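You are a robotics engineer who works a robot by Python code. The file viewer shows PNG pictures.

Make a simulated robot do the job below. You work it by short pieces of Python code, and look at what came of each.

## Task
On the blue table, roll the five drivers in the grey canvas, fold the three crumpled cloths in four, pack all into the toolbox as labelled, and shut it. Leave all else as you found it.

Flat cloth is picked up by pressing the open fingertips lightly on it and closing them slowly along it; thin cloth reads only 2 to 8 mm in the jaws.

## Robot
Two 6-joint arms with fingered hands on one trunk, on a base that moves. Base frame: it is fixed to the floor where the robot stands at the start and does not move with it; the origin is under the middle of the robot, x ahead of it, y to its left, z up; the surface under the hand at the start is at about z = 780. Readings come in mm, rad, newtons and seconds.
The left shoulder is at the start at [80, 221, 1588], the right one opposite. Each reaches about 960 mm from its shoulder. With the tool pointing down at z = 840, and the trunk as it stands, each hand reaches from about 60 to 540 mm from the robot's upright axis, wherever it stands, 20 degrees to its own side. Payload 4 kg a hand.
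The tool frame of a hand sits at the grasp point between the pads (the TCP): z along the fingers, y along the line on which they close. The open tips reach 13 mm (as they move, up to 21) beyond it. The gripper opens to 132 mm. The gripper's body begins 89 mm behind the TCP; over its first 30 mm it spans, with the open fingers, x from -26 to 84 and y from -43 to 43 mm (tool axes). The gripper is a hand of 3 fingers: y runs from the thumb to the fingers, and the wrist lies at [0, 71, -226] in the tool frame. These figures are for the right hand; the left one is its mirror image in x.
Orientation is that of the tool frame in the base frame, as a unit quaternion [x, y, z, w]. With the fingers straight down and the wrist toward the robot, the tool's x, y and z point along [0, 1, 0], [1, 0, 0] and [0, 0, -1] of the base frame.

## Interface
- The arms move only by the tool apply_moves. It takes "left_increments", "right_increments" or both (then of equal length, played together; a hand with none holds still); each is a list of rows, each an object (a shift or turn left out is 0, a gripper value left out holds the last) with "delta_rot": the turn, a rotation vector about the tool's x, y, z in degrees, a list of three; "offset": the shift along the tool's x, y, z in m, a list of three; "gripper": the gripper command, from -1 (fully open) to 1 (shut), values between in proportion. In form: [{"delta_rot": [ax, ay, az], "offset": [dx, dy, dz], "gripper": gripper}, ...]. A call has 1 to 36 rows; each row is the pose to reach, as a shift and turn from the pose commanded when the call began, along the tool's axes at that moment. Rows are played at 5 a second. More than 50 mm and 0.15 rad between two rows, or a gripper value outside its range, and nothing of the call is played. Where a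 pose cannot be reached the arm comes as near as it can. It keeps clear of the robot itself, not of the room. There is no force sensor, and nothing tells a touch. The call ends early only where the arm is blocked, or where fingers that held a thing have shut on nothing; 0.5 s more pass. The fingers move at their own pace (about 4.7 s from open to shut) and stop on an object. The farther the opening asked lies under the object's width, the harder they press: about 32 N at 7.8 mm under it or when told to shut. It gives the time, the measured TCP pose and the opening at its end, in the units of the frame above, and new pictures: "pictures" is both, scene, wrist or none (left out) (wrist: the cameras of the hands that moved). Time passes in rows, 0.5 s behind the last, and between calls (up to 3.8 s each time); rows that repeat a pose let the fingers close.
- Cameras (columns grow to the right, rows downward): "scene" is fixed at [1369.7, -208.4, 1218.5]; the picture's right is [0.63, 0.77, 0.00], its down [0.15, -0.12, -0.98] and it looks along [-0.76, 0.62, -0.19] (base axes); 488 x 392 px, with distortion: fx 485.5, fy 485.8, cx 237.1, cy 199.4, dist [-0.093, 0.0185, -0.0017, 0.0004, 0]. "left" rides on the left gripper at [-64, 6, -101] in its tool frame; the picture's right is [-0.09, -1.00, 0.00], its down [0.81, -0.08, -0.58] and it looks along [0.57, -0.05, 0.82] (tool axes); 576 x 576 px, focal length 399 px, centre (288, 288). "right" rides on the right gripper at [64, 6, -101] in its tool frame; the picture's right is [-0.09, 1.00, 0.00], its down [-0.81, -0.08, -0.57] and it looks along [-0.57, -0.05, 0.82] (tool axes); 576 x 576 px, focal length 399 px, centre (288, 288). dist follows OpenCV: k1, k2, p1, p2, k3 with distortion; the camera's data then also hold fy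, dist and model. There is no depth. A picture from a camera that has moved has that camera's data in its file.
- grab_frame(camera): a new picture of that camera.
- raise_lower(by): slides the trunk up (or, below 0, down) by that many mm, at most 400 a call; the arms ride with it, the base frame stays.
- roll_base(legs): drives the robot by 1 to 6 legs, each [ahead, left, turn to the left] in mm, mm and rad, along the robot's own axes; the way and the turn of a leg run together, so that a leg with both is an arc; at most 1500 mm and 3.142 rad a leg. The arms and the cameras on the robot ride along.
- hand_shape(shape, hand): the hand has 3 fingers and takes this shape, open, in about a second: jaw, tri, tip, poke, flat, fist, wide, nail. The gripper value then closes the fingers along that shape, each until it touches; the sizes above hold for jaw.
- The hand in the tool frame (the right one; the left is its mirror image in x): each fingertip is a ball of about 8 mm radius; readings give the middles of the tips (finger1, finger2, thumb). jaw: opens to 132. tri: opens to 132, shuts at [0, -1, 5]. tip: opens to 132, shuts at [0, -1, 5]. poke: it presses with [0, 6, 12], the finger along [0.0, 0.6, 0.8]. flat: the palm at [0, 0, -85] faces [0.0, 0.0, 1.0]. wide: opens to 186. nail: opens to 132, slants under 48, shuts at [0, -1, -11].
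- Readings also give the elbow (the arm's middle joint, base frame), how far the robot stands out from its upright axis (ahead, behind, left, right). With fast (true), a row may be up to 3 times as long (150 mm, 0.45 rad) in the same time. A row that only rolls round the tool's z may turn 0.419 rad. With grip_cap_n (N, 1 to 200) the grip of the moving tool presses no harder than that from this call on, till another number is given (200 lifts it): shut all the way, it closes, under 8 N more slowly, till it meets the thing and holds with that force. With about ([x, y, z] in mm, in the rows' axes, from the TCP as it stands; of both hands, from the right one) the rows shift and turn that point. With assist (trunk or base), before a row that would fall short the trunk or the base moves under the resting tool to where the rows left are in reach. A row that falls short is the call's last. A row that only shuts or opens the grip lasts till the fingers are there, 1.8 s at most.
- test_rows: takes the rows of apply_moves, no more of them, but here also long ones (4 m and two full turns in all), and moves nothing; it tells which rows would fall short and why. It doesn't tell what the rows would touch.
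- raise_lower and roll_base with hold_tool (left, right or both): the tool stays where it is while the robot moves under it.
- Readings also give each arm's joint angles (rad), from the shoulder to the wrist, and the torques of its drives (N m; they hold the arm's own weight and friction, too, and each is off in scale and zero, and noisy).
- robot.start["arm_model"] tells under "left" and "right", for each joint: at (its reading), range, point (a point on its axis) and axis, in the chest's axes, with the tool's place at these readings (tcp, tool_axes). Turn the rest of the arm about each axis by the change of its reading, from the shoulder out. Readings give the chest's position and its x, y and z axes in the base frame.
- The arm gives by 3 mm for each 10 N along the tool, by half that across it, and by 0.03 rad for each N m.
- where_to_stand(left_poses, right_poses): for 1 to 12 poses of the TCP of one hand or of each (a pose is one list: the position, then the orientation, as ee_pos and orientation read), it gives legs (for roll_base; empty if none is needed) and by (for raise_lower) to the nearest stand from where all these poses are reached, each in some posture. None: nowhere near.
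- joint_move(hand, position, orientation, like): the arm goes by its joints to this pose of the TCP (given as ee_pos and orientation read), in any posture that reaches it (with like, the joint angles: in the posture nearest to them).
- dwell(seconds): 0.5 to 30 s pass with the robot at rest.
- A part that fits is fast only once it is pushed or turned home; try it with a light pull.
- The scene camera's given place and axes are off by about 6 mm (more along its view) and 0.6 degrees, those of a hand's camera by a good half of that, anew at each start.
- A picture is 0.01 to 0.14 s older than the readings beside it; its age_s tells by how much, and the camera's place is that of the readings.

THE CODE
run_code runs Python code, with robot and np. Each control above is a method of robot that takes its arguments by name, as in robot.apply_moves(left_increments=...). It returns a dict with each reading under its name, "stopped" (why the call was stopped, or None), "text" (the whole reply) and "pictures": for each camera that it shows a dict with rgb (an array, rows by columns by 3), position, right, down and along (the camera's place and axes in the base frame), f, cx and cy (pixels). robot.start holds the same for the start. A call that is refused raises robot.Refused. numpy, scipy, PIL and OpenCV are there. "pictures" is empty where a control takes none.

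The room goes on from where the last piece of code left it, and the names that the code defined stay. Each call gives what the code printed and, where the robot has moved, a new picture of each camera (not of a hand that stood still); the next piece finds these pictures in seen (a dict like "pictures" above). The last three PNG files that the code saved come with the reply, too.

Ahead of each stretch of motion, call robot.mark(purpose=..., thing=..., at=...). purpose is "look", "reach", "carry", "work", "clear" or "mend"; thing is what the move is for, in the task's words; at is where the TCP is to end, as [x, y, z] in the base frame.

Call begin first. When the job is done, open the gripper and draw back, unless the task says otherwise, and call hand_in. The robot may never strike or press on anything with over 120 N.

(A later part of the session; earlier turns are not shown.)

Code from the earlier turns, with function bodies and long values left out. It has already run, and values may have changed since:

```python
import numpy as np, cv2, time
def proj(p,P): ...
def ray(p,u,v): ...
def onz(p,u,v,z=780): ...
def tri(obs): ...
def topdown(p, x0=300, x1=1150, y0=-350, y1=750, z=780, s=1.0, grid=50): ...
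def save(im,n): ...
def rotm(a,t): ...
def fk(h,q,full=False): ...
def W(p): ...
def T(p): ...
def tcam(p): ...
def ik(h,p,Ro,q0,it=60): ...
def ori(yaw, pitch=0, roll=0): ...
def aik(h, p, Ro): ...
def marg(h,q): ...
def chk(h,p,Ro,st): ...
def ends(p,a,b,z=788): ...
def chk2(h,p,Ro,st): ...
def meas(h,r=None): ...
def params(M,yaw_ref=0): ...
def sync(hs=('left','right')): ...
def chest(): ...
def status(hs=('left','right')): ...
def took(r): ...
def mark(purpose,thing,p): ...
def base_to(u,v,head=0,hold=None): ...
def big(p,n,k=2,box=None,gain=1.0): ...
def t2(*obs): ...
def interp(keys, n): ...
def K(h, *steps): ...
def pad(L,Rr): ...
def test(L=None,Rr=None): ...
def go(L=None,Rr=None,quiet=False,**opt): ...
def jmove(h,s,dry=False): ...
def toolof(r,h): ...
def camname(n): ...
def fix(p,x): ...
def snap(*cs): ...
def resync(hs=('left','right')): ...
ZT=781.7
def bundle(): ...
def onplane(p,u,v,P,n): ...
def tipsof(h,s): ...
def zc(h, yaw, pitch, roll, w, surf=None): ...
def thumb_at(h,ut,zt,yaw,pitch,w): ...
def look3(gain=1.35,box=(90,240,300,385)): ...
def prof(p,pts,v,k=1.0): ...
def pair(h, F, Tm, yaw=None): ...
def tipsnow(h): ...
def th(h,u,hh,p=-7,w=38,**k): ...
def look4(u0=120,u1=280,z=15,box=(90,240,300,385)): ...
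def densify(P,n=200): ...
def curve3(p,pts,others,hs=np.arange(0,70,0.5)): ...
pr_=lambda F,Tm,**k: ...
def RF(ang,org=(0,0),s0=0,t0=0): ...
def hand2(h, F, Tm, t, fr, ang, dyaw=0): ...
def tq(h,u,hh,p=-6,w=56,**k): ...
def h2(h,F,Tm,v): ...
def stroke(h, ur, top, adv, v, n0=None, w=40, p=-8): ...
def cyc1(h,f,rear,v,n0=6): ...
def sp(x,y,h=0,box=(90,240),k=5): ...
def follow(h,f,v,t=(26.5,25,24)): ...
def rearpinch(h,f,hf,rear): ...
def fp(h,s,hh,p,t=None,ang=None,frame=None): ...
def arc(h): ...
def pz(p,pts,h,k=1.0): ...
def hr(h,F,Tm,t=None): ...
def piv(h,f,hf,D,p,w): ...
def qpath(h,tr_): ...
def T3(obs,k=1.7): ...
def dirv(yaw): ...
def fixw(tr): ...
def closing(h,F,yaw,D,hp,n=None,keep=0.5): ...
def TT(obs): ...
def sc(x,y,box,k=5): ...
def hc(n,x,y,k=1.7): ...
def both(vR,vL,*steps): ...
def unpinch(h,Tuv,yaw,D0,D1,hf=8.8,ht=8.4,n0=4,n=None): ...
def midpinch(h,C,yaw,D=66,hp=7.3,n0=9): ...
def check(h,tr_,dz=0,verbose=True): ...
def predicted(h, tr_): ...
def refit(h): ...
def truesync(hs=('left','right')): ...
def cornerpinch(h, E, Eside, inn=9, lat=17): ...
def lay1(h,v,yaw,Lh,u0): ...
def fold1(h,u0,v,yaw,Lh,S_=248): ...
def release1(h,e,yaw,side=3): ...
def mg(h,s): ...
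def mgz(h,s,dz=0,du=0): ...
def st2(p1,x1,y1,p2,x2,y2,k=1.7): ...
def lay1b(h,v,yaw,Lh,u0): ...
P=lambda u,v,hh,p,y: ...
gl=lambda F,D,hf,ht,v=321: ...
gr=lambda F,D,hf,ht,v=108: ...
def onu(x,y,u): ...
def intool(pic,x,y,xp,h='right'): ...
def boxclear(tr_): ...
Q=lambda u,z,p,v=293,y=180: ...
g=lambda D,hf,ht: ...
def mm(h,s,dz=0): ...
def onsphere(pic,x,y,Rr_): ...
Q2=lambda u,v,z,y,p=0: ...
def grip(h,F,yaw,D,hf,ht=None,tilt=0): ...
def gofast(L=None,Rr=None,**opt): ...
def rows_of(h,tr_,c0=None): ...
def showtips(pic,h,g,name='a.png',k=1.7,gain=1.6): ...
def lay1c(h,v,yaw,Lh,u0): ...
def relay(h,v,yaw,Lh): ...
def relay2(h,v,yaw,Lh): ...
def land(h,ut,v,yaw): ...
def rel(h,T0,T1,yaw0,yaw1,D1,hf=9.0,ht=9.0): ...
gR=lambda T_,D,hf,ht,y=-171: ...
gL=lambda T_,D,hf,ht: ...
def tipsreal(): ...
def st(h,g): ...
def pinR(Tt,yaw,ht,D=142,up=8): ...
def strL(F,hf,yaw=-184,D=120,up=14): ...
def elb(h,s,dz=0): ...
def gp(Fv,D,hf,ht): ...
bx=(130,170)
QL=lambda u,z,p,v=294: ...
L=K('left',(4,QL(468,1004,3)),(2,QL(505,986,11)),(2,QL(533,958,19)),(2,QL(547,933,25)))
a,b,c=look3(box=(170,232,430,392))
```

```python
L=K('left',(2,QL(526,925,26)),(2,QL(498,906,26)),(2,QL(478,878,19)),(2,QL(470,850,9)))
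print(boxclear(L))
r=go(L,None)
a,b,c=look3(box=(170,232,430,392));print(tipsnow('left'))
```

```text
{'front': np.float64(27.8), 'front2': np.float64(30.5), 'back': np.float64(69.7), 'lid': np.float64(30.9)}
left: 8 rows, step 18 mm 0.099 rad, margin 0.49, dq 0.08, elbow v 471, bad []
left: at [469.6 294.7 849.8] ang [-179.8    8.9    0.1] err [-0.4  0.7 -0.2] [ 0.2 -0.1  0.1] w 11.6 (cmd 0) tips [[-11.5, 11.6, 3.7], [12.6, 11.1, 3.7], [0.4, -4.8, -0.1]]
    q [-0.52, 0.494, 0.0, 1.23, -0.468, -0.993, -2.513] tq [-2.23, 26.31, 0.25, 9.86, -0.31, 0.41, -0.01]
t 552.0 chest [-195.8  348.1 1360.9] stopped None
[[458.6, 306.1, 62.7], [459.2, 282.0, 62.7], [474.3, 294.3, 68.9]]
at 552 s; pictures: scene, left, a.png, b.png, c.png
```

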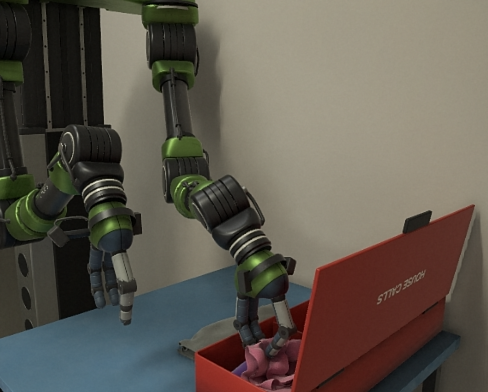

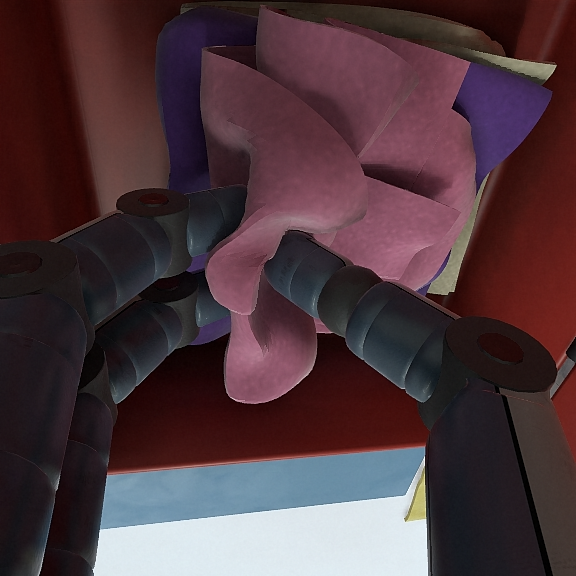

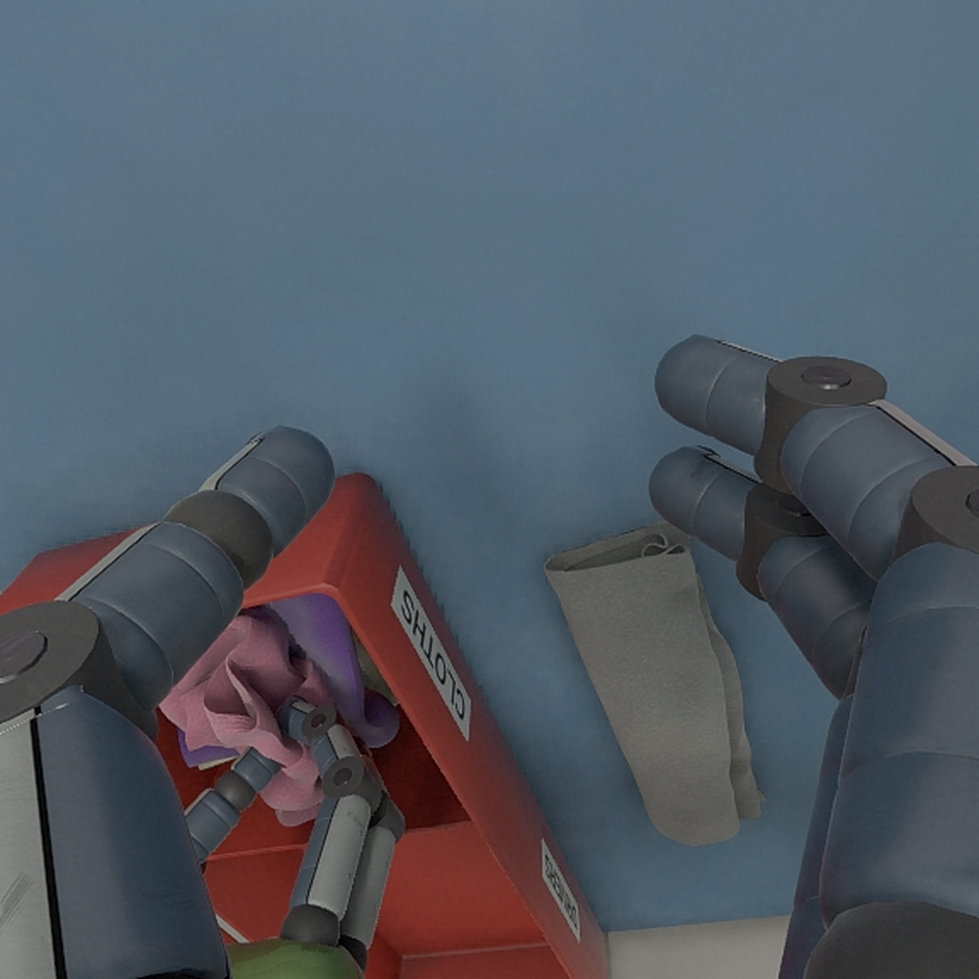

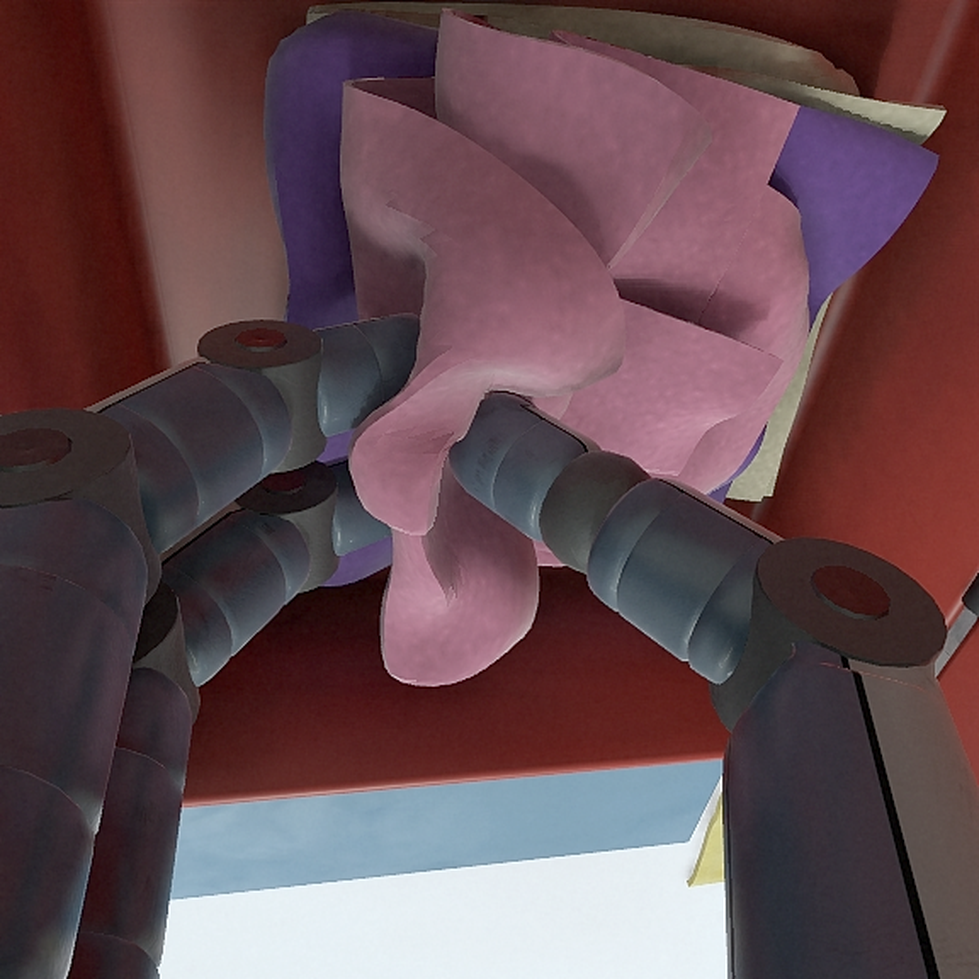

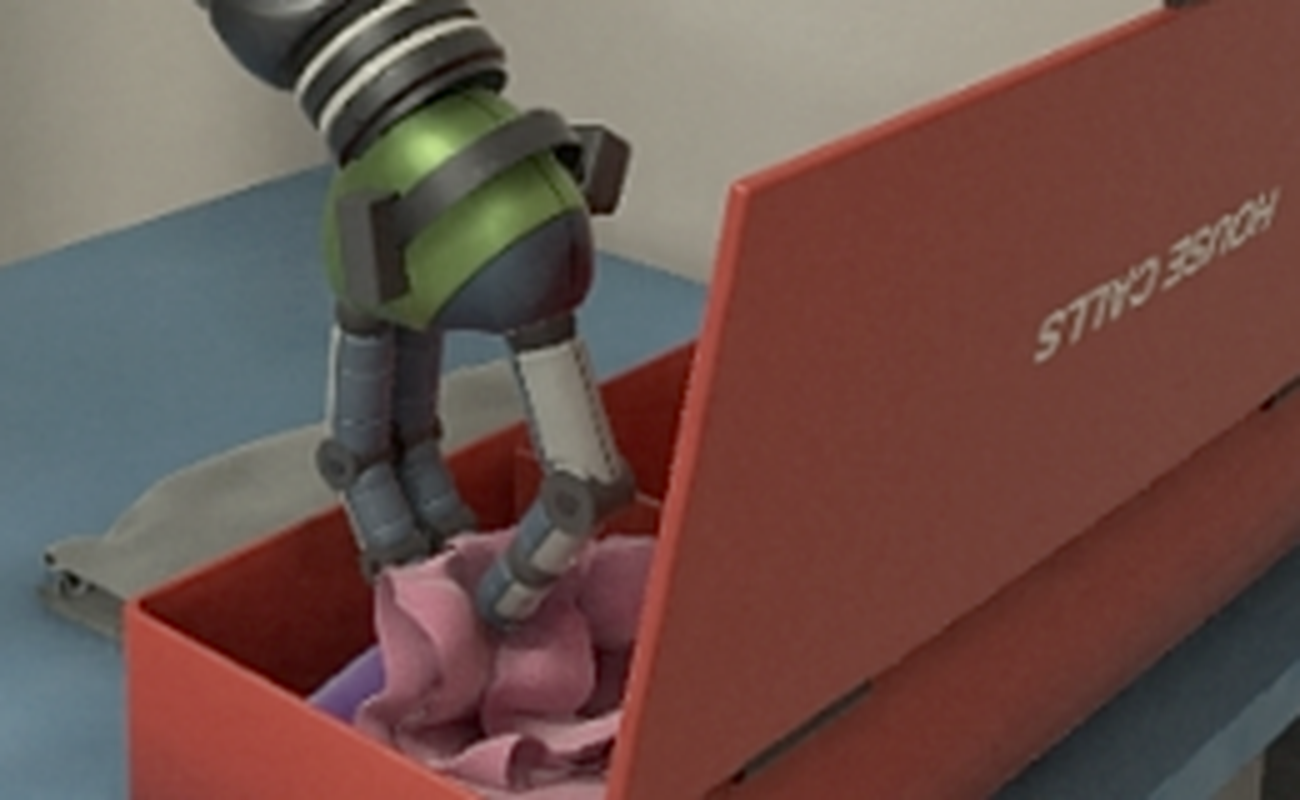

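```python
for u,z,p in((448,868,30),(445,872,32),(450,866,26),(452,870,35)):
    L=K('left',(4,QL(u,z,p)));print(u,z,p,boxclear(L),boxclear(K('left',(4,QL(u,z,p)),(3,dict(w=24)))[-3:]))
L=K('left',(2,QL(460,868,19)),(2,QL(447,872,30)))
print(boxclear(L))
r=go(L,None)
a,b,c=look3(box=(170,232,430,392));print(tipsnow('left'))
```

```text
448 868 30 {'front': np.float64(10.7), 'front2': np.float64(12.3), 'back': np.float64(80.3), 'lid': np.float64(77.2)} {'front': np.float64(6.9), 'front2': np.float64(8.3), 'back': np.float64(110.4), 'lid': np.float64(110.6)}
445 872 32 {'front': np.float64(11.8), 'front2': np.float64(13.4), 'back': np.float64(81.7), 'lid': np.float64(78.4)} {'front': np.float64(5.9), 'front2': np.float64(9.2), 'back': np.float64(114.3), 'lid': np.float64(116.4)}
450 866 26 {'front': np.float64(12.5), 'front2': np.float64(14.4), 'back': np.float64(78.8), 'lid': np.float64(75.9)} {'front': np.float64(8.6), 'front2': np.float64(10.4), 'back': np.float64(107.6), 'lid': np.float64(103.9)}
452 870 35 {'front': np.float64(10.6), 'front2': np.float64(12.9), 'back': np.float64(80.9), 'lid': np.float64(77.5)} {'front': np.float64(6.4), 'front2': np.float64(8.2), 'back': np.float64(107.5), 'lid': np.float64(110.1)}
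{'front': np.float64(13.9), 'front2': np.float64(15.5), 'back': np.float64(82.7), 'lid': np.float64(77.5)}
left: 4 rows, step 10 mm 0.112 rad, margin 0.52, dq 0.13, elbow v 490, bad []
left: at [446.6 293.9 872.2] ang [-180.2   29.8   -0.1] err [-0.4 -0.1  0.2] [-0.2 -0.2 -0.1] w 11.4 (cmd 0) tips [[-11.5, 11.6, 3.7], [12.6, 11.1, 3.7], [0.1, -5.4, 0.3]]
    q [-0.614, 0.264, 0.0, 1.491, -0.846, -0.805, -2.239] tq [-2.35, 20.51, 0.58, 10.48, -0.52, 0.49, 0.0]
t 553.6 chest [-196.3  348.2 1360.9] stopped None
[[438.5, 305.4, 81.5], [438.8, 281.3, 81.8], [451.5, 293.7, 92.9]]
at 554 s; pictures: scene, left, a.png, b.png, c.png
```

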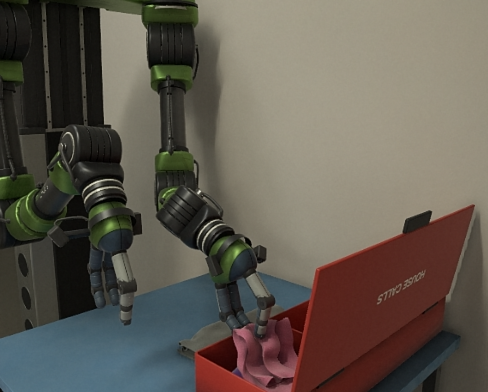

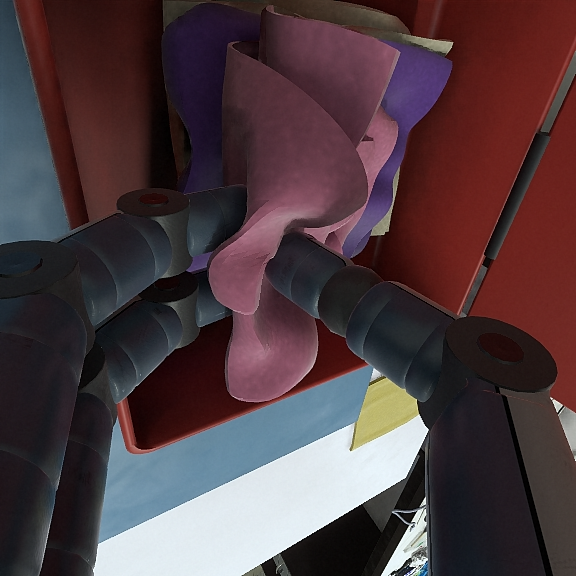

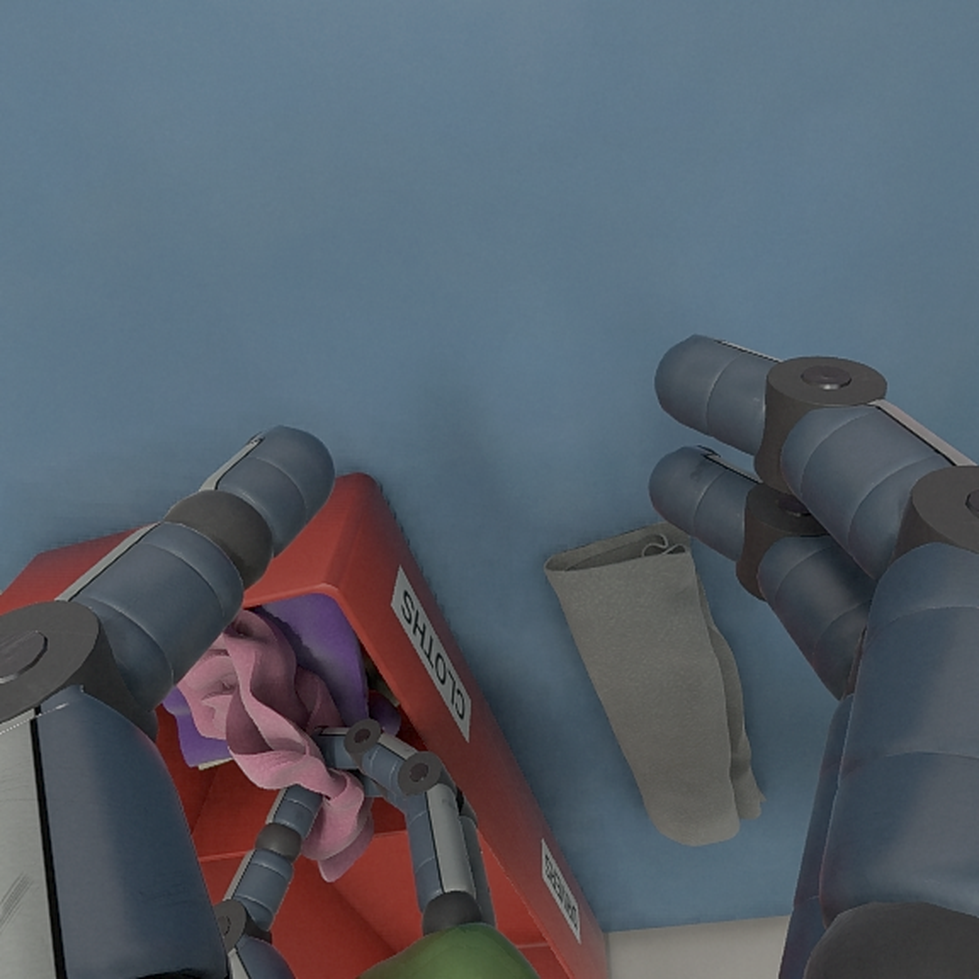

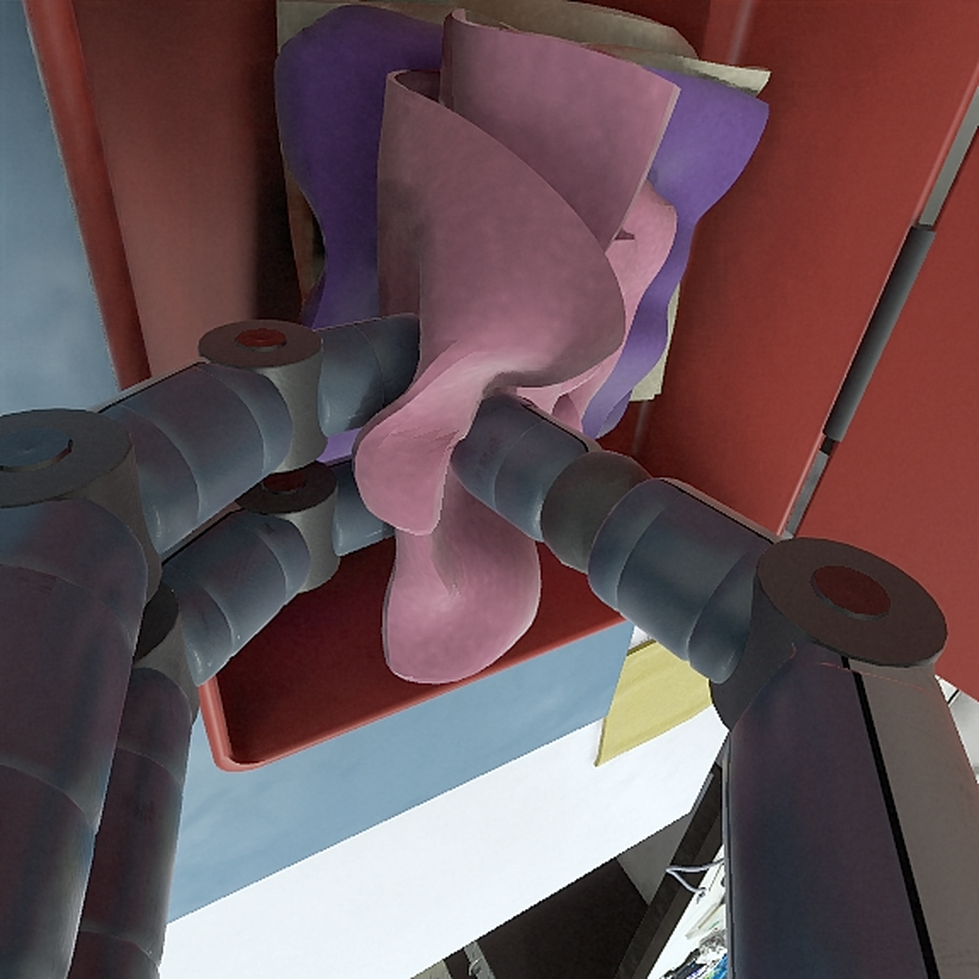

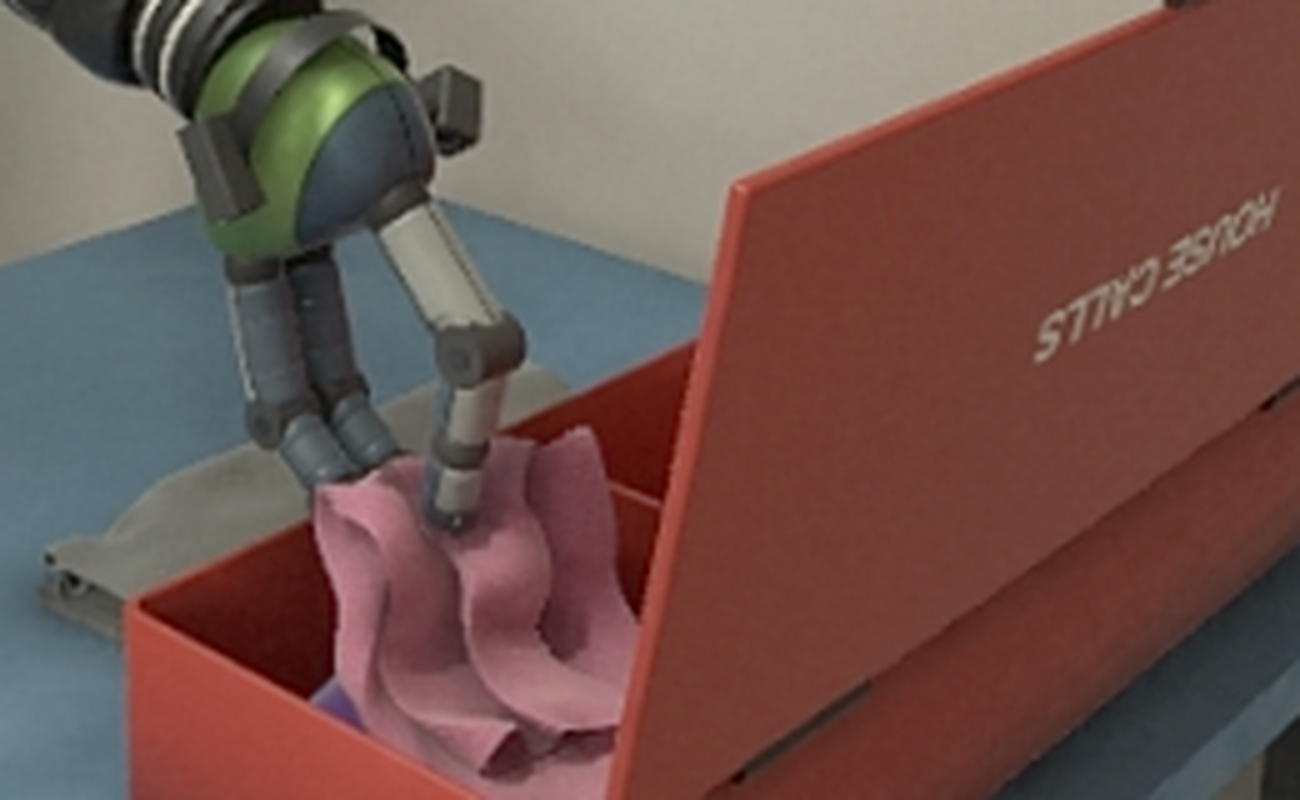

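```python
print('pink ends',pz(b,[(677,212),(650,290),(585,420)],38,1.7))
print('purple back',pz(b,[(768,105),(700,215),(665,350),(598,435)],30,1.7),'purple front',pz(b,[(285,50),(320,230),(305,320)],48,1.7))
bx=(170,232)
print('inner apex',TT([hc('left',680,90),sc(588,427,bx)]),'outer apex',TT([hc('left',625,320),sc(535,442,bx)]),'fold-side apex',TT([hc('left',430,680),sc(320,487,bx)]))
print(TT([hc('right',335,880),sc(588,427,bx)]))
```

```text
pink ends [[533.0, 316.0], [530.0, 296.0], [516.0, 257.0]]
purple back [[566.0, 341.0], [551.0, 313.0], [550.0, 272.0], [530.0, 245.0]] purple front [[431.0, 346.0], [435.0, 318.0], [431.0, 302.0]]
inner apex ([462.7, 348.0, 102.9], [0.3, 0.1]) outer apex ([461.0, 321.3, 105.5], [7.6, 1.1]) fold-side apex ([433.3, 256.4, 104.0], [1.6, 0.3])
([461.5, 349.5, 101.8], [0.3, 0.1])
at 554 s; pictures: none, as the robot has not moved
```

```python
L=K('left',(1,dict(du=3,dz=-3,w=9)),(4,dict(w=30,du=5,dz=4,pitch=24)),(1,{}))
print(boxclear(L))
mark('clear','pink cloth',[430,294,930])
r=go(L,None)
a,b,c=look3(box=(170,232,430,392));print(tipsnow('left'))
```

```text
{'front': np.float64(12.4), 'front2': np.float64(14.2), 'back': np.float64(101.0), 'lid': np.float64(96.7)}
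left: 6 rows, step 4 mm 0.036 rad, margin 0.64, dq 0.05, elbow v 489, bad []
left: at [454.7 294.5 872.7] ang [-180.1   23.6    0.1] err [-0.3  0.5 -0.3] [-0.1 -0.4  0.1] w 29.1 (cmd 30) tips [[-12.0, 23.1, 5.7], [11.7, 23.1, 4.5], [0.2, -24.1, 3.4]]
    q [-0.585, 0.328, 0.0, 1.452, -0.698, -0.874, -2.365] tq [-2.11, 22.75, 0.32, 9.81, -0.41, 0.65, 0.04]
t 555.2 chest [-196.5  348.4 1360.9] stopped None
[[435.8, 306.5, 76.5], [435.3, 282.8, 77.6], [478.1, 294.2, 97.5]]
at 555 s; pictures: scene, left, a.png, b.png, c.png
```

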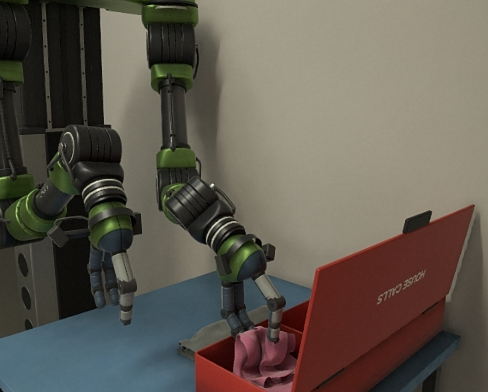

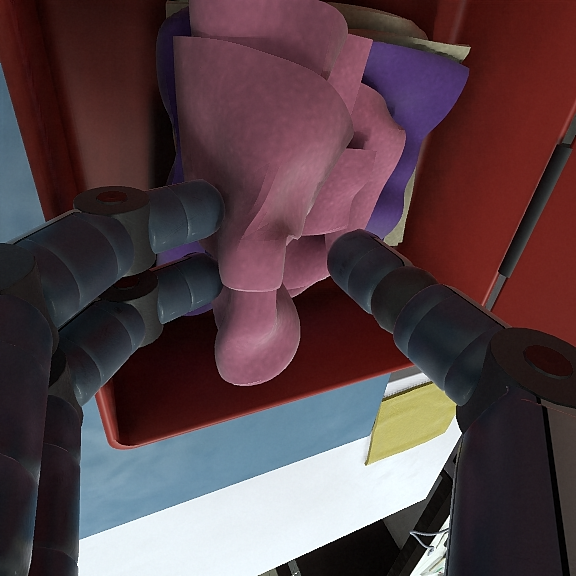

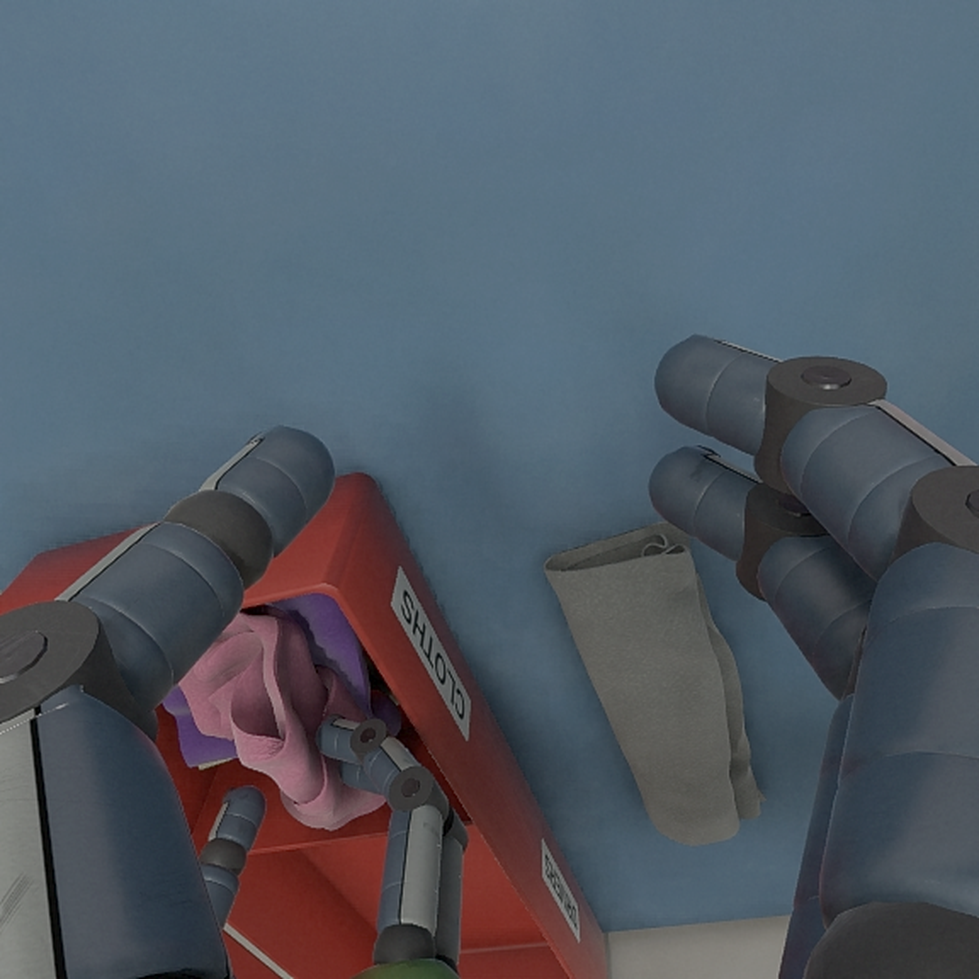

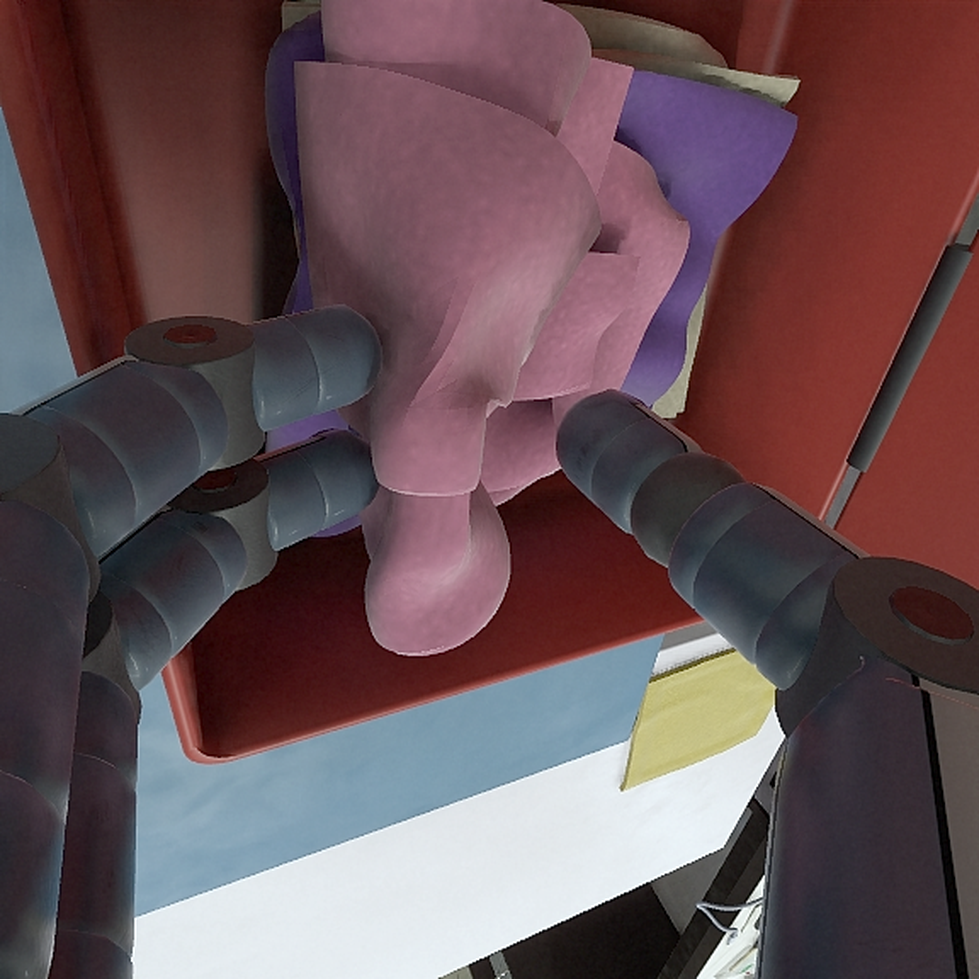

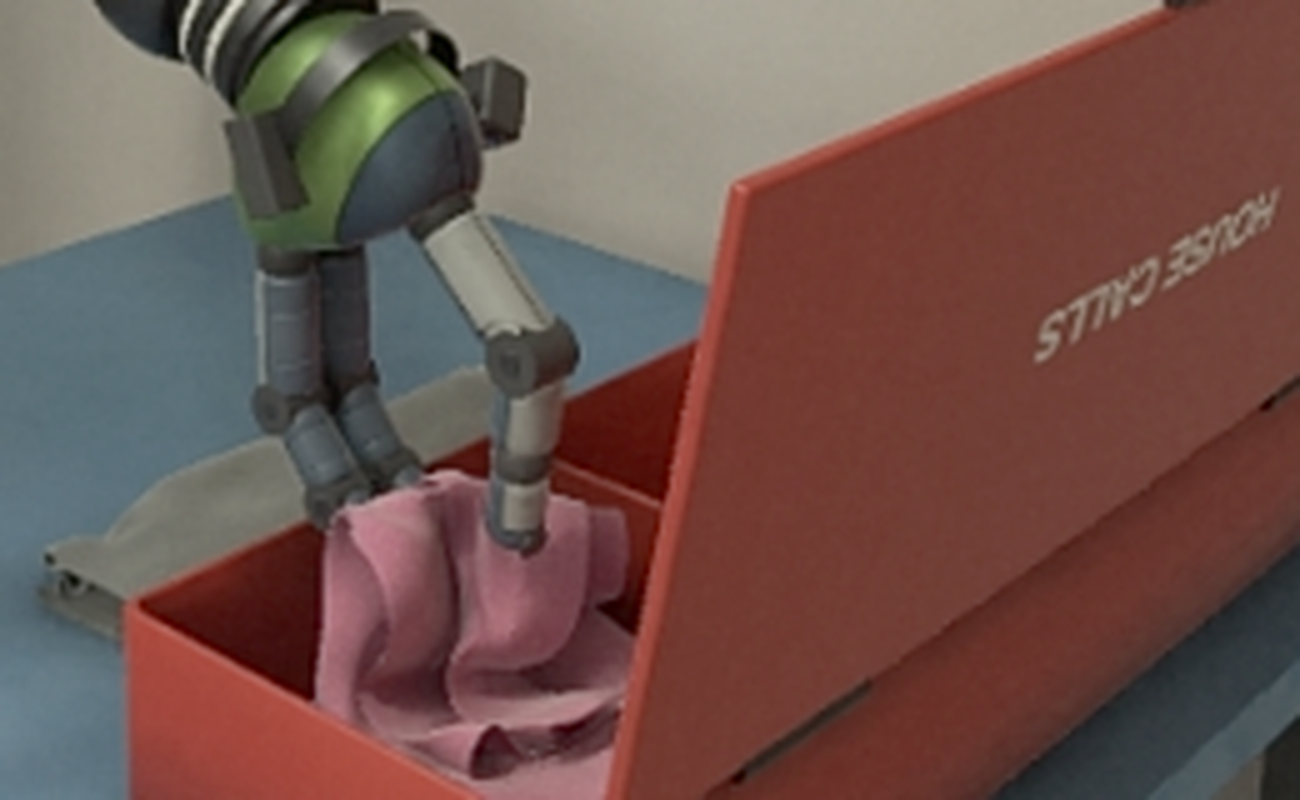

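```python
L=K('left',(2,QL(440,877,10)),(3,QL(414,876,-6)),(1,{}))
print(boxclear(L))
r=go(L,None)
a,b,c=look3(box=(170,232,430,392));print(tipsnow('left'))
```

```text
{'front': np.float64(7.4), 'front2': np.float64(7.6), 'back': np.float64(106.5), 'lid': np.float64(96.7)}
left: 6 rows, step 11 mm 0.134 rad, margin 0.37, dq 0.12, elbow v 476, bad []
left: at [413.6 293.6 876.2] ang [-180.    -6.2   -0.1] err [-0.4 -0.4  0.2] [ 0.  -0.2 -0.1] w 29.1 (cmd 30) tips [[-12.0, 23.1, 5.7], [11.7, 23.1, 4.5], [0.2, -24.1, 3.4]]
    q [-0.517, 0.515, 0.0, 1.33, -0.284, -1.325, -2.628] tq [-2.14, 26.71, 0.17, 9.55, -0.15, 0.2, 0.01]
t 556.6 chest [-196.   348.2 1360.9] stopped None
[[390.0, 305.6, 91.3], [390.2, 281.9, 92.5], [437.2, 293.4, 88.5]]
at 557 s; pictures: scene, left, a.png, b.png, c.png
```

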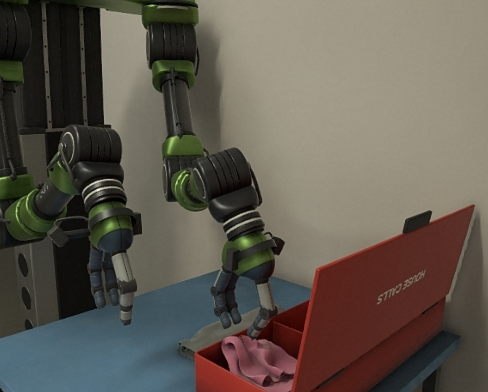

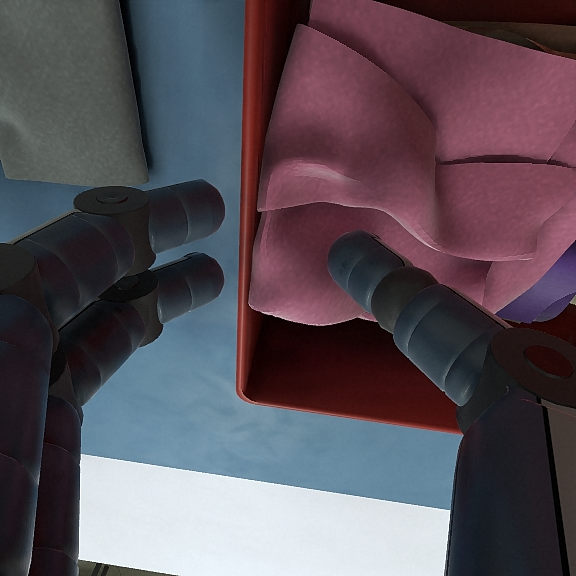

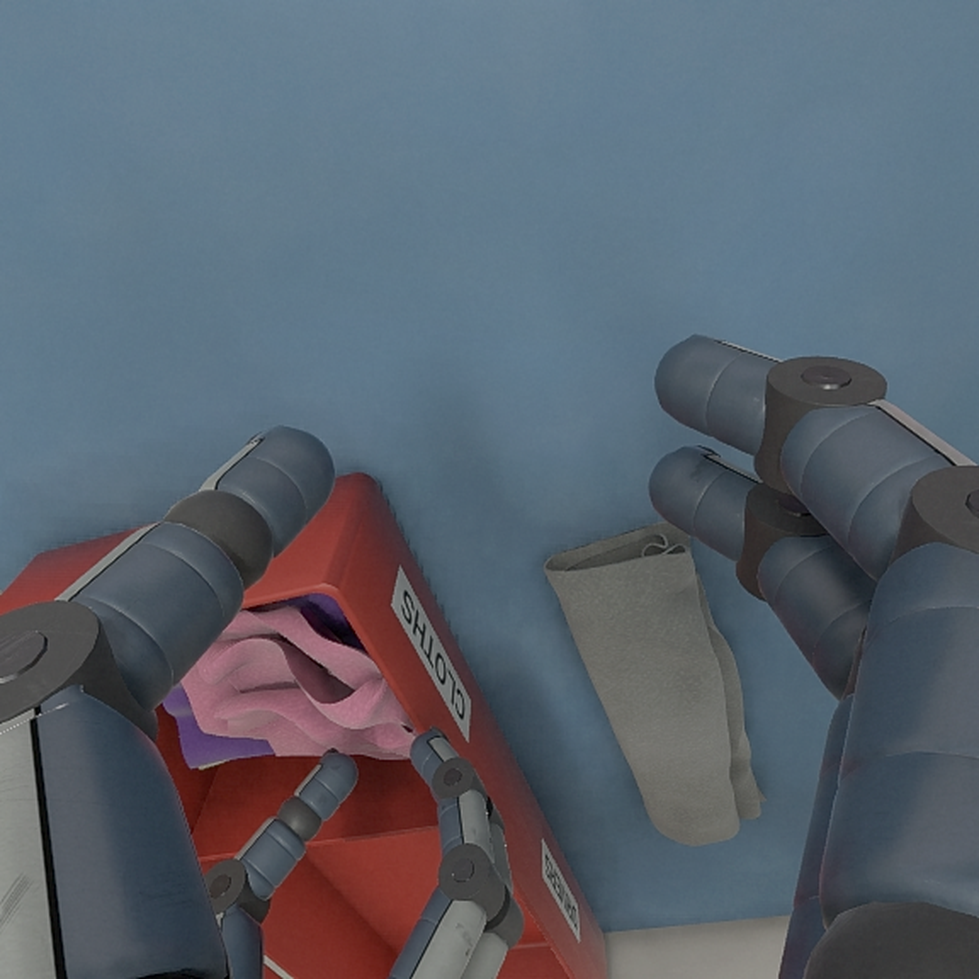

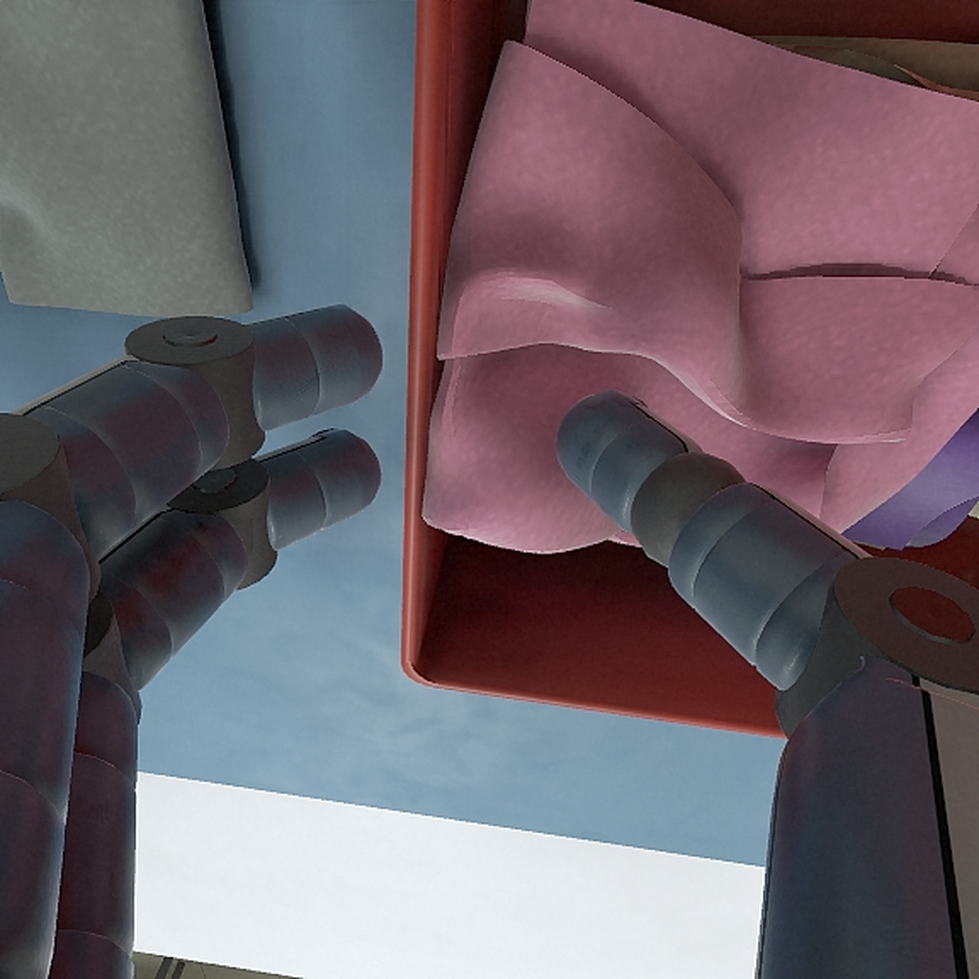

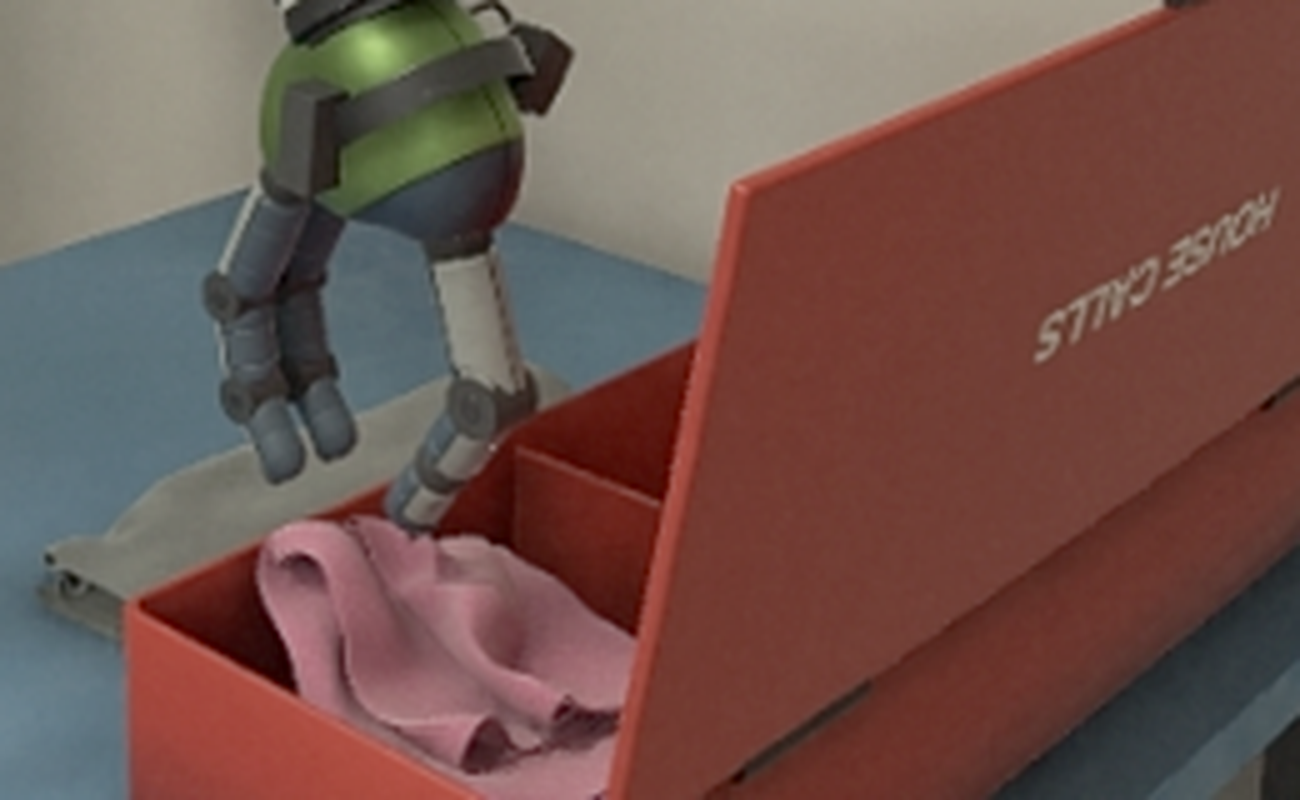

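```python
L=K('left',(2,QL(425,897,-5)),(3,dict(p=[478,300,905],pitch=-4,w=46)))
print(boxclear(L))
mark('work','pink cloth',[478,335,840])
r=go(L,None)
a,b,c=look3(box=(170,232,430,392));print(tipsnow('left'))
im=topdown(b,385,590,200,395,ZT+48,4.6);save(np.clip(im*1.4,0,255).astype(np.uint8),'a.png')
```

```text
{'front': np.float64(18.6), 'front2': np.float64(18.6), 'back': np.float64(79.2), 'lid': np.float64(48.1)}
left: 5 rows, step 23 mm 0.009 rad, margin 0.33, dq 0.09, elbow v 459, bad []
left: at [477.6 300.5 905. ] ang [-180.1   -4.5    0. ] err [-0.4  0.5  0. ] [-0.1 -0.5  0. ] w 44.2 (cmd 46) tips [[-11.6, 31.3, 5.2], [11.8, 31.2, 5.3], [0.1, -32.3, 5.5]]
    q [-0.463, 0.672, 0.0, 1.143, -0.276, -1.255, -2.672] tq [-2.62, 28.94, 0.1, 10.13, -0.31, 0.49, 0.09]
t 558.1 chest [-195.9  348.2 1360.9] stopped None
[[446.0, 312.1, 120.6], [446.0, 288.7, 120.4], [509.3, 300.4, 115.3]]
at 558 s; pictures: scene, left, b.png, c.png, a.png
```

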